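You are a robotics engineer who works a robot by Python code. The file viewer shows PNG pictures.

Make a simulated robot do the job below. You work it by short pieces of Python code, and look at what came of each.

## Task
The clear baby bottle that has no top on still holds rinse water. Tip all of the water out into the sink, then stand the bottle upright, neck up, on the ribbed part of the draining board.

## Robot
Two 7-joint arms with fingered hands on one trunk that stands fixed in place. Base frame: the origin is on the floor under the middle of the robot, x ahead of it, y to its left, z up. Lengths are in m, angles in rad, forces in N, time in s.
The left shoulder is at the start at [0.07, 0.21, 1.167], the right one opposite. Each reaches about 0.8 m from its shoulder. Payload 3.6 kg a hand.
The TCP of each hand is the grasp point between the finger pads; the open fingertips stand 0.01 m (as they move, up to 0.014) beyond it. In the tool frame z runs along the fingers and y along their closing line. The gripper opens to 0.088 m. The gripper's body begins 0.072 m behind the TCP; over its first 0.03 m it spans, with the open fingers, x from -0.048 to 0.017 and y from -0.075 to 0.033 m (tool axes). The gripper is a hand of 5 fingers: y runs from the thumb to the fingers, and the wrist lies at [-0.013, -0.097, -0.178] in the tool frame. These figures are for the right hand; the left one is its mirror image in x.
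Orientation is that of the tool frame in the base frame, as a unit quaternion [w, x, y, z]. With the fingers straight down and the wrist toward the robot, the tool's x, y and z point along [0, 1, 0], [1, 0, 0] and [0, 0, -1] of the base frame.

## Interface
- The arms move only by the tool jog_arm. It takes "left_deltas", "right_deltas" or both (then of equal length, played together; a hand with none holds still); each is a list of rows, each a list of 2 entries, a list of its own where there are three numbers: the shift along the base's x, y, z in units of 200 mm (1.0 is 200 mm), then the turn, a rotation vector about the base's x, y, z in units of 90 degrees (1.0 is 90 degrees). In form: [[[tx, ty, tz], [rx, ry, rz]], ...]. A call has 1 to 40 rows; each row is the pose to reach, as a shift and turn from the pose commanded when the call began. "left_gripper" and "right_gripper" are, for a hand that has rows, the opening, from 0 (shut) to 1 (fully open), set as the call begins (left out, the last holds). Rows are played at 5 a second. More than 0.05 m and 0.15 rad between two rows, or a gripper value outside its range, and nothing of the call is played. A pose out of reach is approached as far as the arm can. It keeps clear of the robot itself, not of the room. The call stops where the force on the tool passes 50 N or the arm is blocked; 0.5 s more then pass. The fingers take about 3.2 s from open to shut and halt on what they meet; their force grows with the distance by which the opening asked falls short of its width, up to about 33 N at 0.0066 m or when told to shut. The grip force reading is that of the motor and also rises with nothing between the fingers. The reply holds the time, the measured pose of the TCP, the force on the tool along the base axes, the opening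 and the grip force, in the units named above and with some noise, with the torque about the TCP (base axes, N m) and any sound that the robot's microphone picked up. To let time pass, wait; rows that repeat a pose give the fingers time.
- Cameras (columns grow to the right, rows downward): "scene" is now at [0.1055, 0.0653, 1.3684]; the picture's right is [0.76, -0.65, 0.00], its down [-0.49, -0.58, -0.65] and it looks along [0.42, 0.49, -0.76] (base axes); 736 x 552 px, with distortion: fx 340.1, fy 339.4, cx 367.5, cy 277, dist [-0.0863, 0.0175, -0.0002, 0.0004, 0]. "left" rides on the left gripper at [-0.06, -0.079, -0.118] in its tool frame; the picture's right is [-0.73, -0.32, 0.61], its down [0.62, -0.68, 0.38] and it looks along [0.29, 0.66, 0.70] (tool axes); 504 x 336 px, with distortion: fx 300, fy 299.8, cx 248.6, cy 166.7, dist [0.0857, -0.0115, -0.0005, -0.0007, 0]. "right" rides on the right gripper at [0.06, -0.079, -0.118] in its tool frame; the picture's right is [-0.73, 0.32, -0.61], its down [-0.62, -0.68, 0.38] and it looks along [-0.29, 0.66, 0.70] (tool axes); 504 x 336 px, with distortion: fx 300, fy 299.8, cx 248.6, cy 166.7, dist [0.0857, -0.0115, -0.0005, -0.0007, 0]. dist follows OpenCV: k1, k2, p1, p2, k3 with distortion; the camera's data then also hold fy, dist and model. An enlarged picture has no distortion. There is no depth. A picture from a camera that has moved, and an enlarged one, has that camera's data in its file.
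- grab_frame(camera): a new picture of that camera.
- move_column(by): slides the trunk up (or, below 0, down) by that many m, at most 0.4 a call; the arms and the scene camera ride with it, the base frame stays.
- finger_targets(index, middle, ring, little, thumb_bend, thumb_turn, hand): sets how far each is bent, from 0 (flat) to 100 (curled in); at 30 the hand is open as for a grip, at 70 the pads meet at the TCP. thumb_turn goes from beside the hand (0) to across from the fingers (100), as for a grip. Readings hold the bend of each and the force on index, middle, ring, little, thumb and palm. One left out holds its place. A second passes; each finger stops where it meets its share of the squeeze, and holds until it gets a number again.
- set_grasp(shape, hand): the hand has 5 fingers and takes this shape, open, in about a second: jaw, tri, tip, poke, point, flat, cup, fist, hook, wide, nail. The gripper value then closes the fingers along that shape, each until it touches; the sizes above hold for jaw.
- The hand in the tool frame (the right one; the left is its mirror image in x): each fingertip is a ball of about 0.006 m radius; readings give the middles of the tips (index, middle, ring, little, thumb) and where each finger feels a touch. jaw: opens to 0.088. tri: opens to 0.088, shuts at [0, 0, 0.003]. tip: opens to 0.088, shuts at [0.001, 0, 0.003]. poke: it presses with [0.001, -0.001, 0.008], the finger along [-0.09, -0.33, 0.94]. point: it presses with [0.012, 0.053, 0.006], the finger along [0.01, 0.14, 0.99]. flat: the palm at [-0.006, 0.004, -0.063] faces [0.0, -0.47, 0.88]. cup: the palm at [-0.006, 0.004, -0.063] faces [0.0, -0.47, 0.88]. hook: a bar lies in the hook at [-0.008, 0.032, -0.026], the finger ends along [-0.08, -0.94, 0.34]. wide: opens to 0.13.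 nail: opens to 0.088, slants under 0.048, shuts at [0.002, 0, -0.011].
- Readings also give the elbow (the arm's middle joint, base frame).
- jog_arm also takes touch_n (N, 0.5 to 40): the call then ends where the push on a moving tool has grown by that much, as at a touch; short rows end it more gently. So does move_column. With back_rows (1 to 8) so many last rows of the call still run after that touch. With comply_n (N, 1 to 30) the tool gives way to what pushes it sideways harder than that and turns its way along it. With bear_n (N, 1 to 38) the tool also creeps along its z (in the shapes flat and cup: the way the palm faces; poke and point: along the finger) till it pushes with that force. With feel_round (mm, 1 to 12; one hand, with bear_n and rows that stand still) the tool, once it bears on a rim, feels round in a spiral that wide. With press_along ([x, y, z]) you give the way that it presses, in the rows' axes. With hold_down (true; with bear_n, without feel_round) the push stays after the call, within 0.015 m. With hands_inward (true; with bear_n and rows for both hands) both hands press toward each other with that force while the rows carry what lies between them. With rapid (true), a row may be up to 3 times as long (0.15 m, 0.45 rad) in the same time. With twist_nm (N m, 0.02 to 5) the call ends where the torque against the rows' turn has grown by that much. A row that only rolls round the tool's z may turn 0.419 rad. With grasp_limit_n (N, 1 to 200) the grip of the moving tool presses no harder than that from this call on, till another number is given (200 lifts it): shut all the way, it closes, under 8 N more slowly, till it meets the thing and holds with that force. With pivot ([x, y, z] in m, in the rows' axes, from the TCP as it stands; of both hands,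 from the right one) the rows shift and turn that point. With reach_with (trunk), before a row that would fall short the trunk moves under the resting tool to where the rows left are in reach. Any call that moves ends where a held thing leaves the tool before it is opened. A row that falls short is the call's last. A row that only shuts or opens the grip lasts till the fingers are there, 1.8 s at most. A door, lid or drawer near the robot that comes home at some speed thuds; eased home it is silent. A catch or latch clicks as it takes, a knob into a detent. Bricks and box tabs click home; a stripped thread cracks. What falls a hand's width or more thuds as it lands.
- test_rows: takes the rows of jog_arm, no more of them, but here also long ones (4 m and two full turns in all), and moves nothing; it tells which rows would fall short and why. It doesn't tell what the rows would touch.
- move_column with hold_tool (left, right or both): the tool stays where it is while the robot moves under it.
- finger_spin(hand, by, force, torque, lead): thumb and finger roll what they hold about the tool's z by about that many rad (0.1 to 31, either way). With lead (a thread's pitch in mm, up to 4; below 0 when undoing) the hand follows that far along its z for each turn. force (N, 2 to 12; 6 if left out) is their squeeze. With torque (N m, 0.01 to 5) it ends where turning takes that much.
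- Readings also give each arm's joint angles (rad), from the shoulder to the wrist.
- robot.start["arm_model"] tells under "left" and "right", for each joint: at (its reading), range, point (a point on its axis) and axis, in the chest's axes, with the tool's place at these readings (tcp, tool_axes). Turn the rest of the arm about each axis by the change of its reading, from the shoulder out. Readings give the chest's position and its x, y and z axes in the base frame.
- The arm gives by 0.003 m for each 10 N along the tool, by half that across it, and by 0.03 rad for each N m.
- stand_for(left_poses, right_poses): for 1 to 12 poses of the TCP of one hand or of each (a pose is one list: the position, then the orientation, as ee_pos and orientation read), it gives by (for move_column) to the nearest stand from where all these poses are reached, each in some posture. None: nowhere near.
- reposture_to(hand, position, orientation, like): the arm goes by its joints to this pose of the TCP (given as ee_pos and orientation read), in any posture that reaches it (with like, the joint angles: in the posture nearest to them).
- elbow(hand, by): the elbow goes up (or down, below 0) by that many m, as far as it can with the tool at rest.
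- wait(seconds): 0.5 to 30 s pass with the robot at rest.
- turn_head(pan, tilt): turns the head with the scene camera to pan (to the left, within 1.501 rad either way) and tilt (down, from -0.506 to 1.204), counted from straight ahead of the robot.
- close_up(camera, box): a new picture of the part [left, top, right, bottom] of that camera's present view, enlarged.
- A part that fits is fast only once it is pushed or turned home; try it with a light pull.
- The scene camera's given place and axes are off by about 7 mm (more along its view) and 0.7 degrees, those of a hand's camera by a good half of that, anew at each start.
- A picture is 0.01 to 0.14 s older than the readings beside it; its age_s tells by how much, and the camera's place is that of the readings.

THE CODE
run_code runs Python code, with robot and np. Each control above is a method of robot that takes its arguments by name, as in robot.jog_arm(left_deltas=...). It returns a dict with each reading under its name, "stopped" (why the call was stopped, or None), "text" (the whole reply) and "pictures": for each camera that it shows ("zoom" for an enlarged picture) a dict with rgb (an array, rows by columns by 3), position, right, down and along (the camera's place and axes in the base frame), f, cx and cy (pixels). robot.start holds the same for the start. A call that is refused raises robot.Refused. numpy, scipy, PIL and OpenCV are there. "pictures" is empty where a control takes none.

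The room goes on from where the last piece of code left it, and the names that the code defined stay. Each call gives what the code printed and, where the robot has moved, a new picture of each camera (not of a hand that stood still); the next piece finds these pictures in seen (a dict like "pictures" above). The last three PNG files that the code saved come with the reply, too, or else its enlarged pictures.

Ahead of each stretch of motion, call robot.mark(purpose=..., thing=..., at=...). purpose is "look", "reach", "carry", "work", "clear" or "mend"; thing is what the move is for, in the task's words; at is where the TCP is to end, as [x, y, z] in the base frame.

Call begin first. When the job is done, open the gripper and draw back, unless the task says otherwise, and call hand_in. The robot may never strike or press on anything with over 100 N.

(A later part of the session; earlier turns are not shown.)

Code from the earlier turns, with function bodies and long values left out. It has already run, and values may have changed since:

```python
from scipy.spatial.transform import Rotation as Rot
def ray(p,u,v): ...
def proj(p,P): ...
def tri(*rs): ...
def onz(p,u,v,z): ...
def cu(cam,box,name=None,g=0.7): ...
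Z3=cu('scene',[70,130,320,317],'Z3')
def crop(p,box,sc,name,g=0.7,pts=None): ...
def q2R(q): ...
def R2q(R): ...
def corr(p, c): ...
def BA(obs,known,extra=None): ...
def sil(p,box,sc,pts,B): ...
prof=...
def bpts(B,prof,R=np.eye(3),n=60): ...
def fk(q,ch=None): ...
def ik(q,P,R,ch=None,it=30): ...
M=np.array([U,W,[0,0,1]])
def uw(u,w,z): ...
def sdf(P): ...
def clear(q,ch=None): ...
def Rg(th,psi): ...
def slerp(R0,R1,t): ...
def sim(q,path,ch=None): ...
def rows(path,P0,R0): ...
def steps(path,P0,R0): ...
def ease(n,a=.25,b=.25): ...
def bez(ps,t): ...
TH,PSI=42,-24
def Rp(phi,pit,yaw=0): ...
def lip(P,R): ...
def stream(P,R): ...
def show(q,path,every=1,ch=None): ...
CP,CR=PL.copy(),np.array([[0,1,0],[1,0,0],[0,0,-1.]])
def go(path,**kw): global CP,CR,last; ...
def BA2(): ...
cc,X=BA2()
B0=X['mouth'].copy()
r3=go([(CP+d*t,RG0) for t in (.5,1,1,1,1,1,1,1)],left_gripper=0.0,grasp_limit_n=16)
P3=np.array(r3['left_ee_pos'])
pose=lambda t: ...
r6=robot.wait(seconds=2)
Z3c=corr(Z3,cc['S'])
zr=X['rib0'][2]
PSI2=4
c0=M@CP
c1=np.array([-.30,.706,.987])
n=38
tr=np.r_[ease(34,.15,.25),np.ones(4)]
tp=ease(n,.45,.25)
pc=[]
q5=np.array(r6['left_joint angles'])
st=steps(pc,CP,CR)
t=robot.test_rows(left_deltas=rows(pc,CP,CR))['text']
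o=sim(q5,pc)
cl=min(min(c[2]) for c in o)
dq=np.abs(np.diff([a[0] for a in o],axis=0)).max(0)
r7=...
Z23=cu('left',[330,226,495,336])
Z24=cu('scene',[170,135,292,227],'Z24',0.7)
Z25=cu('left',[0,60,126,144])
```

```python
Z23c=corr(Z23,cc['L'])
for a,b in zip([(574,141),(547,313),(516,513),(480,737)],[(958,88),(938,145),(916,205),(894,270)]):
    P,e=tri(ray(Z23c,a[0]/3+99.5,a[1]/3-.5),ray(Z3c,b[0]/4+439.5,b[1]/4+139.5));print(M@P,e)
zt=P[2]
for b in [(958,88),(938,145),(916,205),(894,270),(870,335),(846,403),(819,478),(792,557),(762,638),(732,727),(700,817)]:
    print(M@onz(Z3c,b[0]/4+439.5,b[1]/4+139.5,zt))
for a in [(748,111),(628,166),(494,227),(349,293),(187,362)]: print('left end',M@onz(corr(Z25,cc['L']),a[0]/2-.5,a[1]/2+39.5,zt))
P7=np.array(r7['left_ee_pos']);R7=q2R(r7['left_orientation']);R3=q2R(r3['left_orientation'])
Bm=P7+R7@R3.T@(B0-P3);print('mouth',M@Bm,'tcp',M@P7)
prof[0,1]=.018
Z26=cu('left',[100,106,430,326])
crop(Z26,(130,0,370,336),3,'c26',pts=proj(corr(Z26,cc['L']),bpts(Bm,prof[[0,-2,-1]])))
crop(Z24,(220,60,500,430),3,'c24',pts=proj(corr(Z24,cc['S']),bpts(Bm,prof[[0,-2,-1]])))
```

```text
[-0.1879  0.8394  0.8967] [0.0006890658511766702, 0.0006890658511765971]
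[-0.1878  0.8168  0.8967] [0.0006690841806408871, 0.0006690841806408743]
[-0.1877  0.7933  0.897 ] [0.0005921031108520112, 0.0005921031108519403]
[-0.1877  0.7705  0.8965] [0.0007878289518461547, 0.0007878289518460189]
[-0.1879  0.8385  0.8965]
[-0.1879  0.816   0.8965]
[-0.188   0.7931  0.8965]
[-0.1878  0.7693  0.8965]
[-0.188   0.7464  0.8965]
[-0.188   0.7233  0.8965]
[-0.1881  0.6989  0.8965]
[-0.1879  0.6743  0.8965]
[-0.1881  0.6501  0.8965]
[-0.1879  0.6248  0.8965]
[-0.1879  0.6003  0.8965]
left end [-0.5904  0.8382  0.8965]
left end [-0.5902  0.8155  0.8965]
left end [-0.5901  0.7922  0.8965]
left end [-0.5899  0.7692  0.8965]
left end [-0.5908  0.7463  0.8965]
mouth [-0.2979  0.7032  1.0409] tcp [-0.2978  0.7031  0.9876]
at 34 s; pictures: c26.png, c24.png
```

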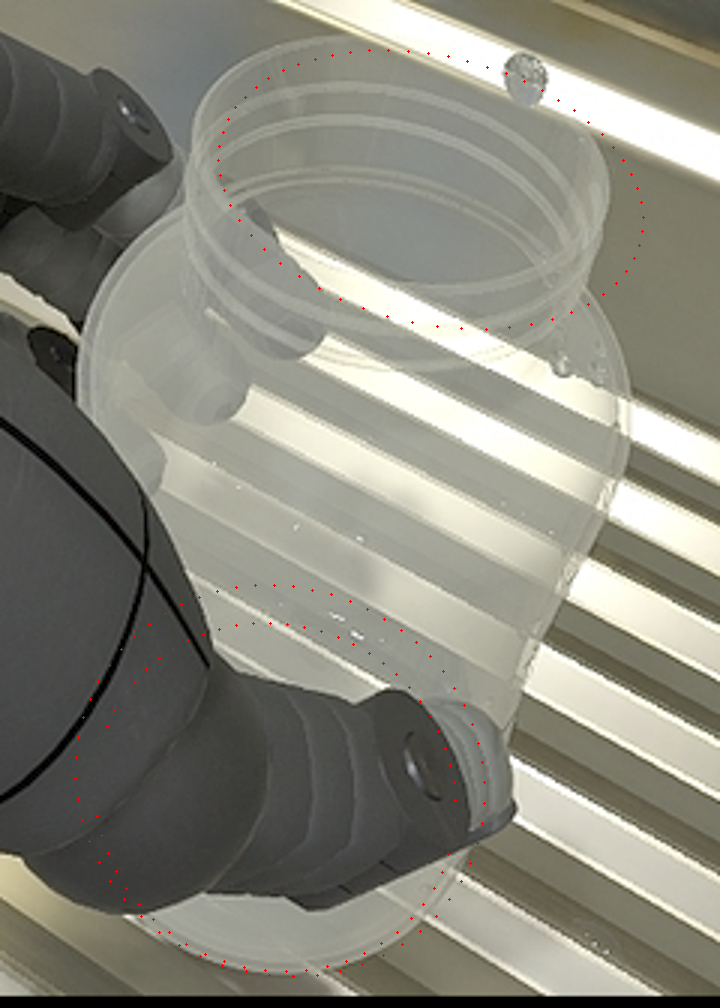

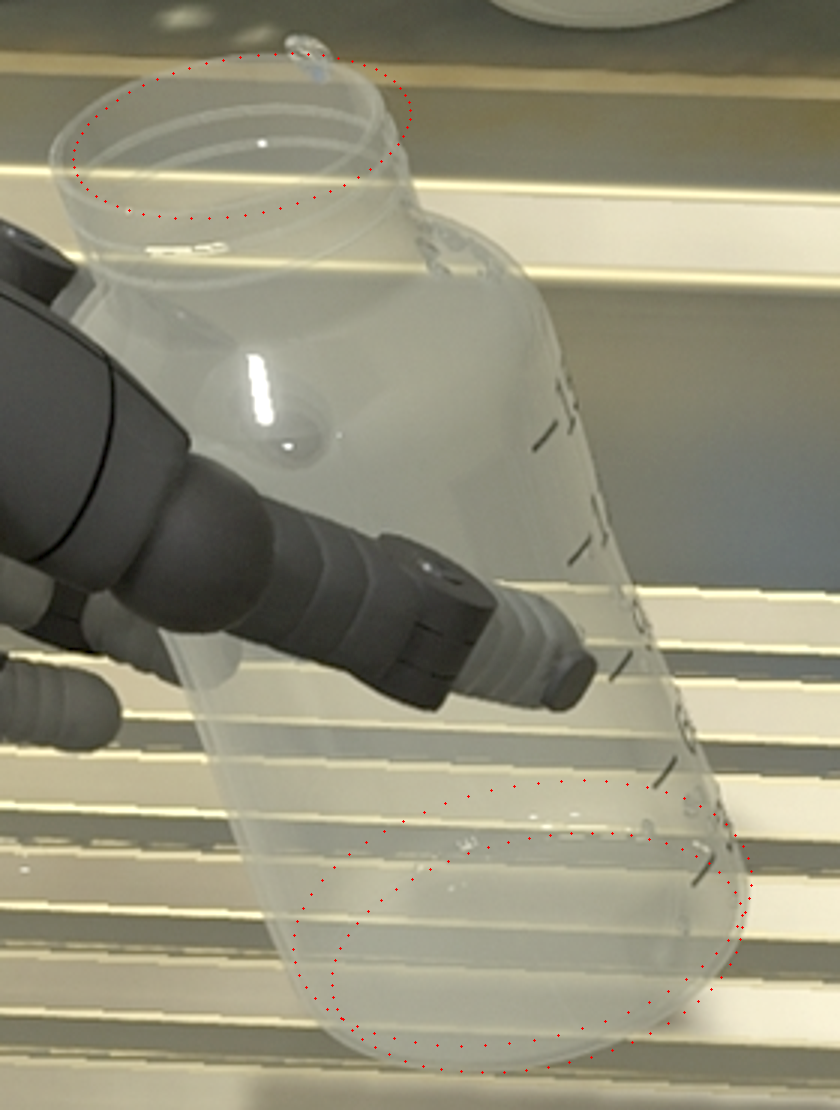

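```python
mo=onz(corr(Z26,cc['L']),401/3+129.5,173/3-.5,Bm[2])-onz(corr(Z26,cc['L']),431/3+129.5,189/3-.5,Bm[2])
mo2=onz(corr(Z24,cc['S']),217/3+219.5,135/3+59.5,Bm[2])-onz(corr(Z24,cc['S']),242/3+219.5,136/3+59.5,Bm[2])
print(mo,mo2)
ax=(mo+mo2)/2*0.85+[0,0,.11];ax/=np.linalg.norm(ax)
Rc=Rot.from_rotvec(np.cross(ax,[0,0,1])).as_matrix()
base=Bm-[0,0,.11]+(mo+mo2)/2*0.15
tgt=uw(-.298,.711,.8965)
dT=tgt-Rc@(base-P7)-P7;print(dT)
dz=-np.cumsum([.003,.005,.005,.005,.005,.004,.003,.002]+[.001]*11)
pl=[(CP+dT*[1,1,0]*min(1,(i+1)/6)+[0,0,z],slerp(CR,Rc@CR,min(1,(i+1)/6))) for i,z in enumerate(dz)]
robot.mark(purpose='carry',thing='the emptied baby bottle, onto the ribbed part of the draining board',at=(P7+dT).tolist())
r8=go(pl,touch_n=2.0)
Z27=cu('scene',[175,140,297,232],'Z27',0.7)
```

```text
[-0.0019  0.0023  0.    ] [-0.002  0.002  0.   ]
[ 0.0066  0.0043 -0.0344]
steps (np.float64(0.005167667767236874), 0.0037492940547987747)
stopped: stopped in row 13 (left hand): the force on the tool changed by as much as was asked; the commanded pose now lies on the row's line, as far along as the tool got
t: 37.2
left_ee_pos: [0.2919, 0.7129, 0.9526]
left_orientation: [0.4, -0.028, 0.916, 0.023]
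left_contact_force: [-1.0, 0.0, 0.2]
left_moment: [-0.02, -0.02, 0.02]
left_width: 0.0448
left_grasp_force: 16.9
left_shape: jaw
left_bend: [48.0, 48.0, 52.0, 54.0, 55.0, 100.0]
left_finger forces: [8.0, 4.7, 2.4, 0.1, 15.4, 0.1]
left_fingertips: [[-0.0045, 0.0297, 0.0046], [0.0092, 0.03, 0.0028], [0.0227, 0.0259, 0.0003], [0.0354, 0.0267, -0.0096], [0.0007, -0.0303, 0.0018]]
left_touch: [[-0.0059, 0.0266, 0.0036], [0.0092, 0.0271, 0.0031], [0.0214, 0.0221, 0.0022], -, [0.0004, -0.0257, 0.0019]]
left_joint angles: [1.639, 2.208, -1.913, 1.81, 0.545, -0.538, 2.171]
left_elbow: [-0.088, 0.4714, 1.1482]
left joints allow a turn about the tool's z of: [2.269, -2.094]
trunk travel left (down, up): [-0.702, 0.238]
chest position: [0.0017, 0.0019, 1.1664]
chest axes: [[1.0, 0.0, -0.0009], [0.0, 1.0, -0.0018], [0.0009, 0.0018, 1.0]]
head pan, tilt: [0.864, 0.862]
stopped in row 13 (left hand): the force on the tool changed by as much as was asked; the commanded pose now lies on the row's line, as far along as the tool got
off [-0.0018 -0.0027  0.0086] [ 0.0021 -0.0001  0.    ]
at 37 s; pictures: scene, left, Z27.png
```

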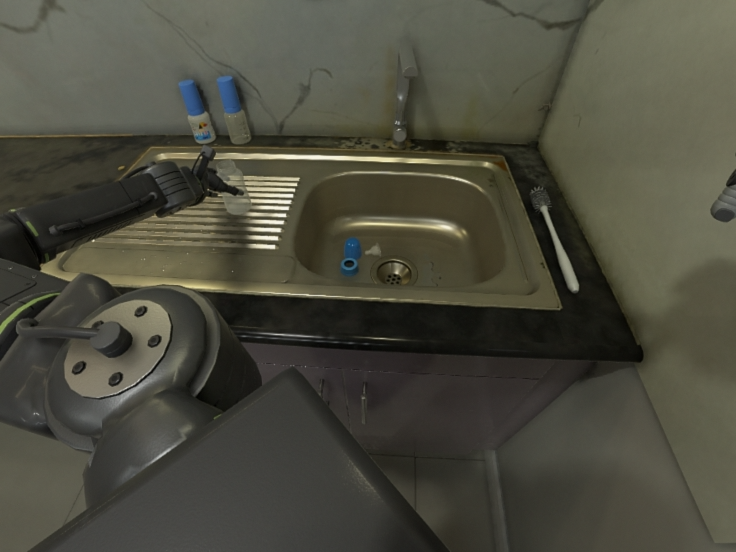

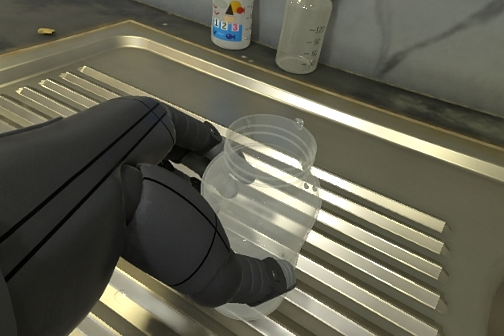

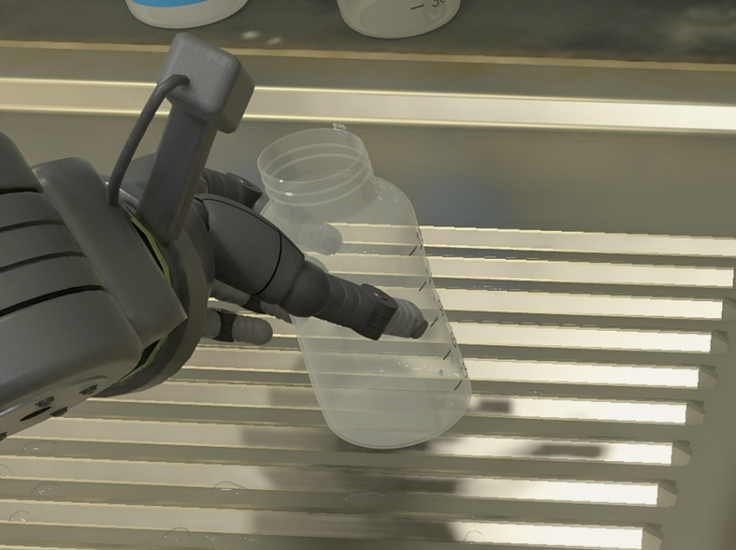

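```python
back=CP-CR[:,2]*0.11+[0,0,.09]
robot.mark(purpose='clear',thing='the baby bottle standing on the ribbed part of the draining board',at=back.tolist())
r9=go([(CP,CR)],left_gripper=1.0)
Z28=cu('scene',[175,140,297,232],'Z28',0.7)
pw=[(bez([CP,CP-CR[:,2]*0.085,back],t),CR) for t in ease(10,.35,.3)]
show(np.array(r9['left_joint angles']),pw,2);print(robot.test_rows(left_deltas=rows(pw,CP,CR))['text'])
```

```text
steps (np.float64(0.0), 0.0)
stopped: None
t: 39.1
left_ee_pos: [0.2921, 0.713, 0.9525]
left_orientation: [0.399, -0.028, 0.916, 0.023]
left_contact_force: [0.3, 0.8, -0.1]
left_mean force: [-0.09, -0.07, 0.26]
left_moment: [0.01, -0.02, 0.03]
left_width: 0.0799
left_grasp_force: 0.0
left_shape: jaw
left_bend: [31.0, 30.0, 30.0, 33.0, 35.0, 97.0]
left_finger forces: [0.0, 0.0, 0.0, 0.1, 0.0, 0.0]
left_fingertips: [[-0.0053, 0.0491, 0.0016], [0.0093, 0.0495, 0.0033], [0.0227, 0.0514, 0.0012], [0.0351, 0.0456, -0.0148], [0.0001, -0.051, 0.0011]]
left_joint angles: [1.639, 2.208, -1.913, 1.81, 0.543, -0.538, 2.171]
left_elbow: [-0.0888, 0.4725, 1.1445]
left joints allow a turn about the tool's z of: [2.269, -2.094]
trunk travel left (down, up): [-0.702, 0.238]
chest position: [0.0017, 0.002, 1.1664]
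chest axes: [[1.0, 0.0, -0.001], [0.0, 1.0, -0.0019], [0.001, 0.0019, 1.0]]
head pan, tilt: [0.864, 0.862]
off [ 0.0002  0.0001 -0.0001] [-0.0001  0.0018  0.    ]
1 tcp [-0.304  0.703  0.963] lip [-0.285  0.7    1.016] tilt   1 st 0.011/4 [ 1.61  2.24 -1.88  1.83  0.57 -0.53  2.15] 0.000 [0.032 0.076 0.127 0.213] b -0.007
3 tcp [-0.321  0.682  0.997] lip [-0.302  0.68   1.05 ] tilt   1 st 0.011/4 [ 1.47  2.33 -1.75  1.89  0.71 -0.5   2.07] 0.000 [0.066 0.11  0.16  0.249] b 0.027
5 tcp [-0.337  0.664  1.045] lip [-0.318  0.661  1.098] tilt   1 st 0.011/4 [ 1.29  2.42 -1.58  1.93  0.93 -0.45  1.97] 0.000 [0.114 0.159 0.209 0.299] b 0.075
7 tcp [-0.347  0.652  1.097] lip [-0.328  0.649  1.15 ] tilt   1 st 0.011/4 [ 1.1   2.51 -1.44  1.93  1.21 -0.39  1.83] 0.000 [0.166 0.21  0.261 0.352] b 0.127
9 tcp [-0.35   0.649  1.117] lip [-0.331  0.646  1.17 ] tilt   1 st 0.011/4 [ 1.04  2.55 -1.39  1.92  1.35 -0.37  1.74] 0.001 [0.186 0.23  0.281 0.368] b 0.148
every row is in reach
left fingertips at the last pose, as now bent (base frame): [[0.214, 0.756, 1.122], [0.205, 0.756, 1.111], [0.194, 0.757, 1.102], [0.175, 0.75, 1.104], [0.217, 0.656, 1.117]]
at 40 s; pictures: scene, left, Z28.png
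```

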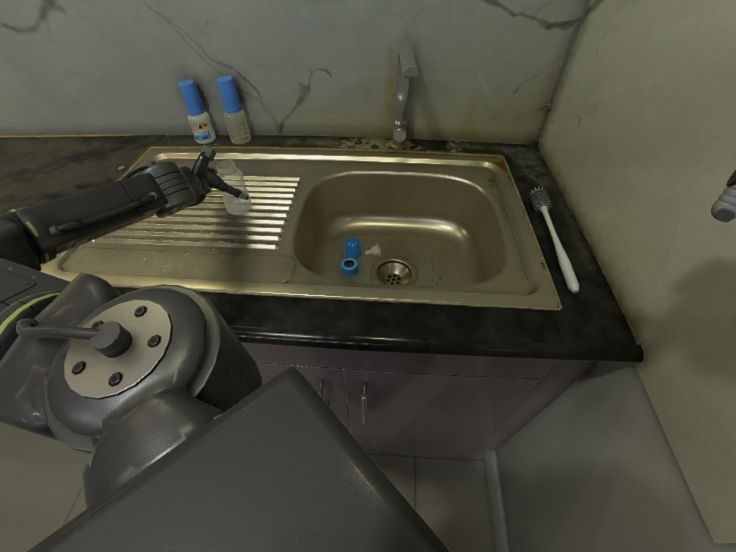

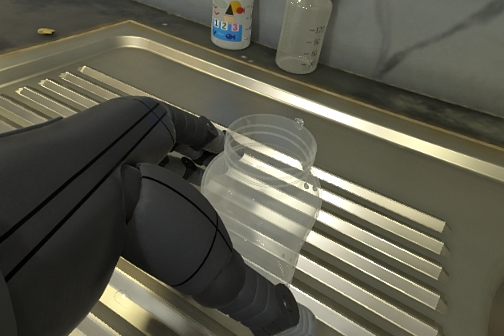

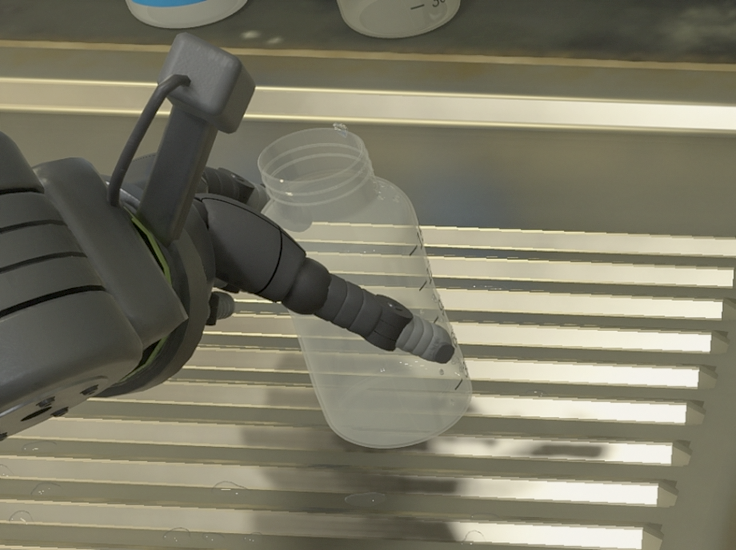

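```python
back=CP-CR[:,2]*0.10+[0,0,.085]
robot.mark(purpose='clear',thing='the baby bottle standing on the ribbed part of the draining board',at=back.tolist())
pw=[(bez([CP,CP-CR[:,2]*0.085,back],t),CR) for t in ease(10,.35,.3)]
r10=go(pw)
Z29=cu('scene',[175,140,297,232],'Z29',0.7)
Z30=cu('scene',[330,190,450,290],'Z30',0.7)
Z31=cu('scene',[150,60,600,330],'Z31',0.7)
```

```text
steps (np.float64(0.02610319985736875), 0.0)
stopped: None
t: 42.5
left_ee_pos: [0.2207, 0.7075, 1.1064]
left_orientation: [0.399, -0.028, 0.916, 0.023]
left_contact_force: [-0.2, -0.3, 0.2]
left_moment: [0.03, 0.0, 0.0]
left_width: 0.0799
left_grasp_force: 0.1
left_shape: jaw
left_bend: [31.0, 30.0, 30.0, 30.0, 35.0, 97.0]
left_finger forces: [0.0, 0.0, 0.1, 0.1, 0.1, 0.0]
left_fingertips: [[-0.0053, 0.0491, 0.0016], [0.0093, 0.0495, 0.0033], [0.0227, 0.0514, 0.0012], [0.0359, 0.0476, -0.0159], [0.0001, -0.051, 0.0011]]
left_joint angles: [1.093, 2.512, -1.396, 1.92, 1.267, -0.412, 1.784]
left_elbow: [-0.1323, 0.4135, 1.2751]
left joints allow a turn about the tool's z of: [2.094, -1.92]
trunk travel left (down, up): [-0.702, 0.238]
chest position: [0.0015, 0.0018, 1.1664]
chest axes: [[1.0, 0.0, -0.0007], [0.0, 1.0, -0.0017], [0.0007, 0.0017, 1.0]]
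head pan, tilt: [0.864, 0.862]
off [0.0019 0.0011 0.0009] [-0.0001  0.0018  0.    ]
at 44 s; pictures: scene, left, Z29.png, Z30.png, Z31.png
```

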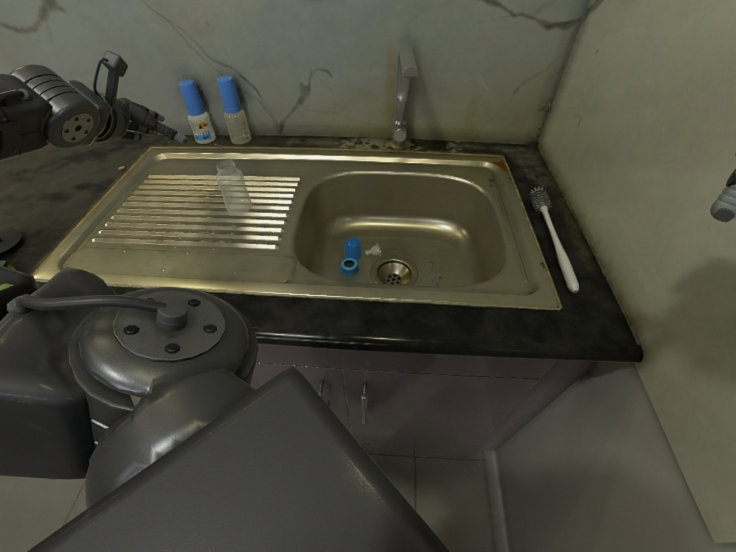

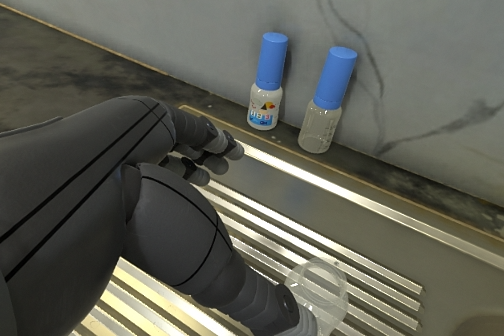

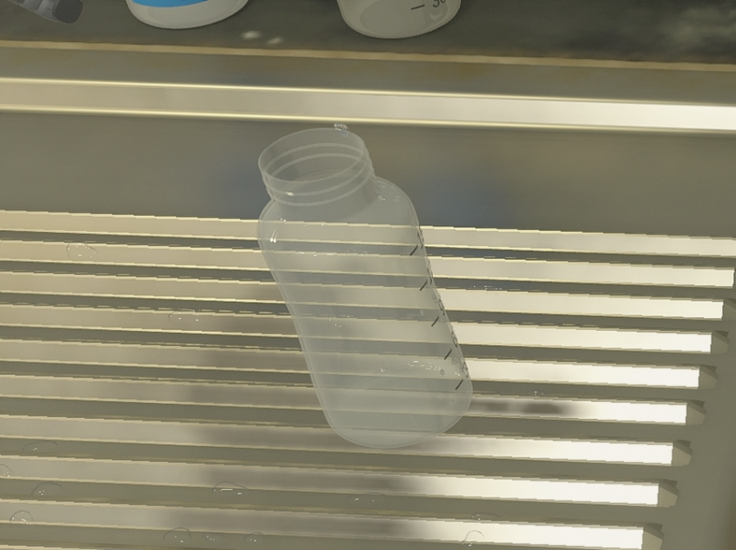

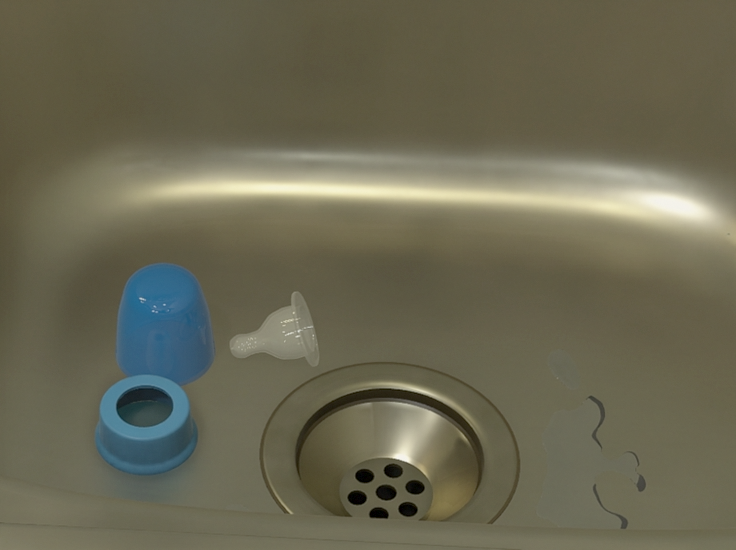

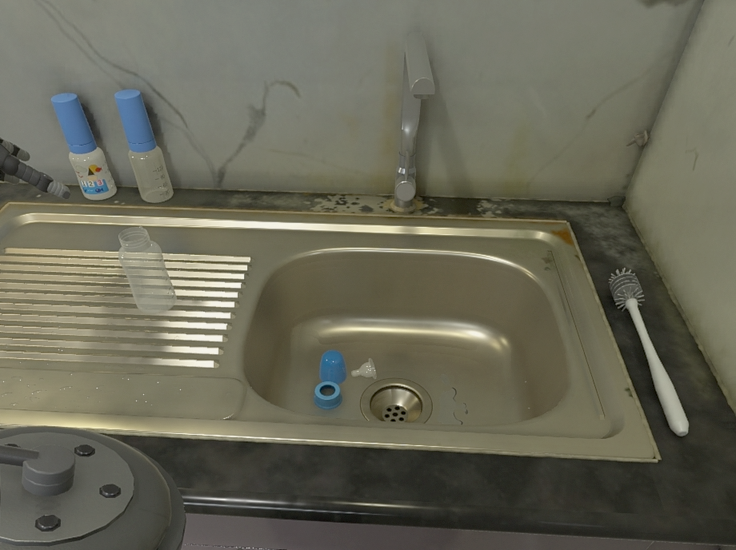

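```python
Z29c=corr(Z29,cc['S']);Bf=onz(Z29c,313,156,0.8965+.11);print(M@Bf)
crop(Z29,(240,110,500,460),3,'c29',g=1.0,pts=proj(Z29c,bpts(Bf,prof[[0,-1]],n=30)))
Z32=cu('left',[255,250,384,336]);crop(Z32,(80,0,420,336),3,'c32',g=1.0)
```

```text
[-0.2972  0.7103  1.0065]
at 46 s; pictures: c29.png, c32.png
```

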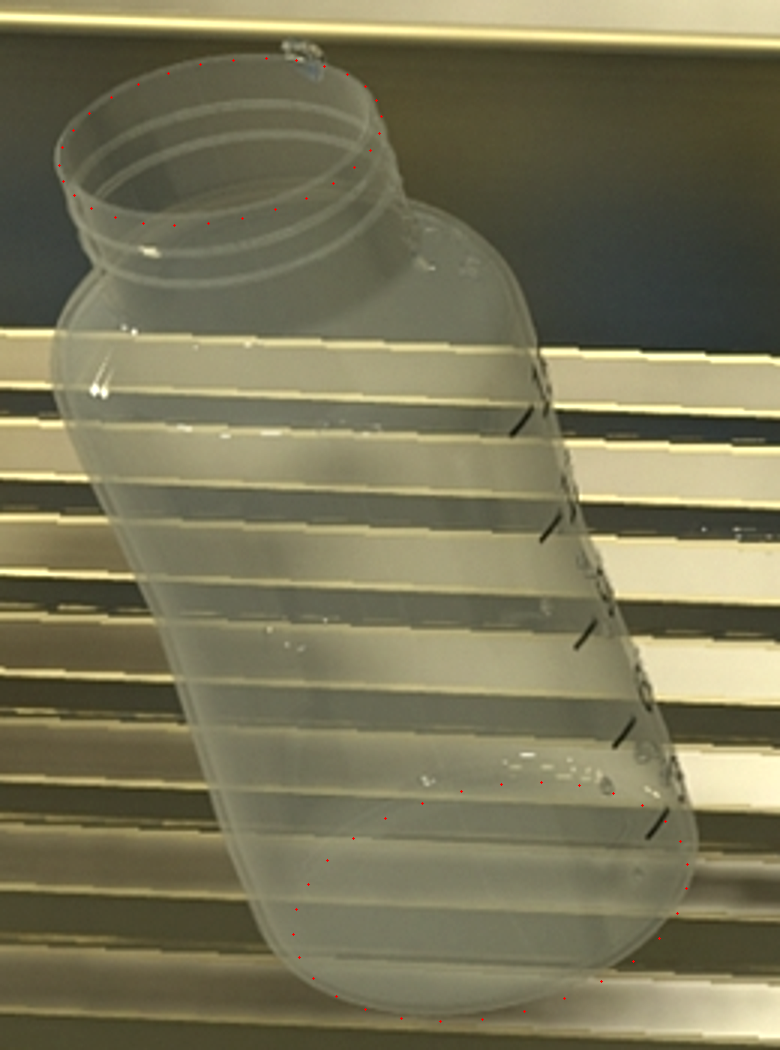

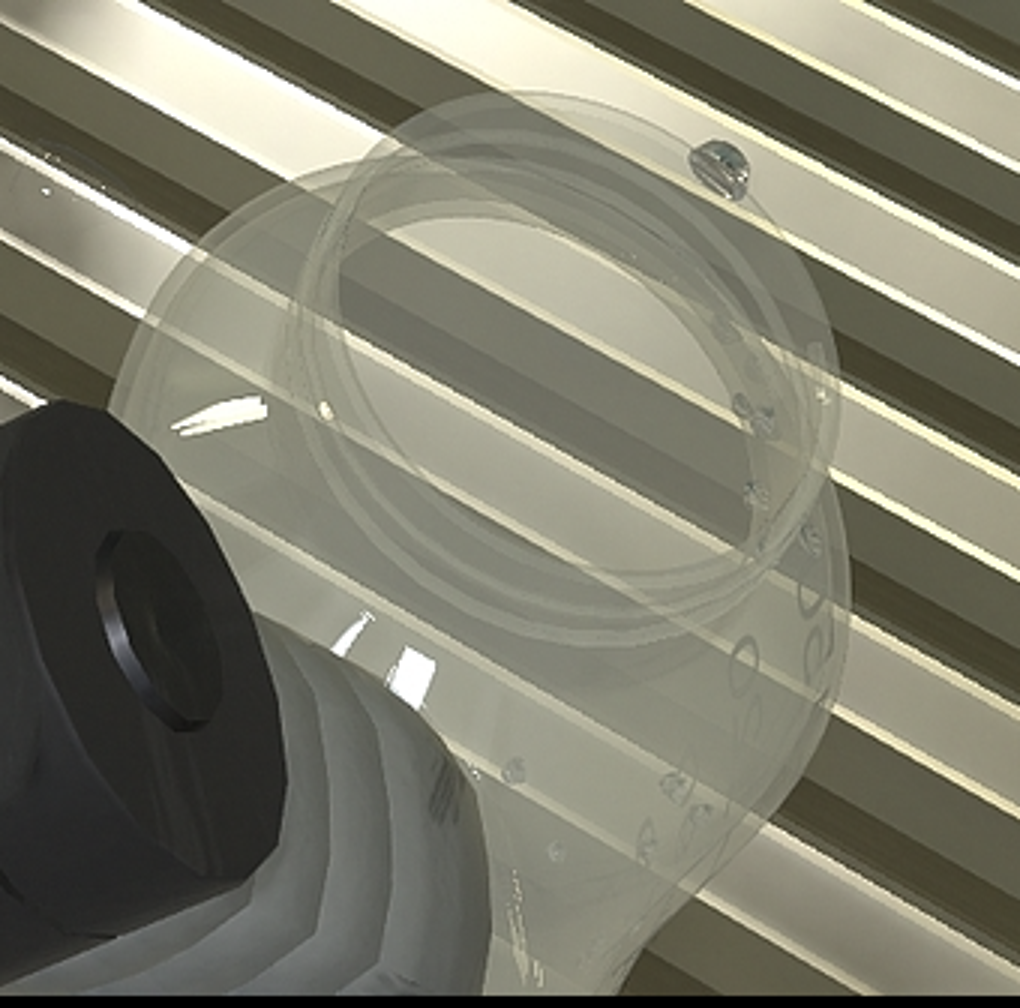

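Request:
hand_in()

```text
Handed in.
```

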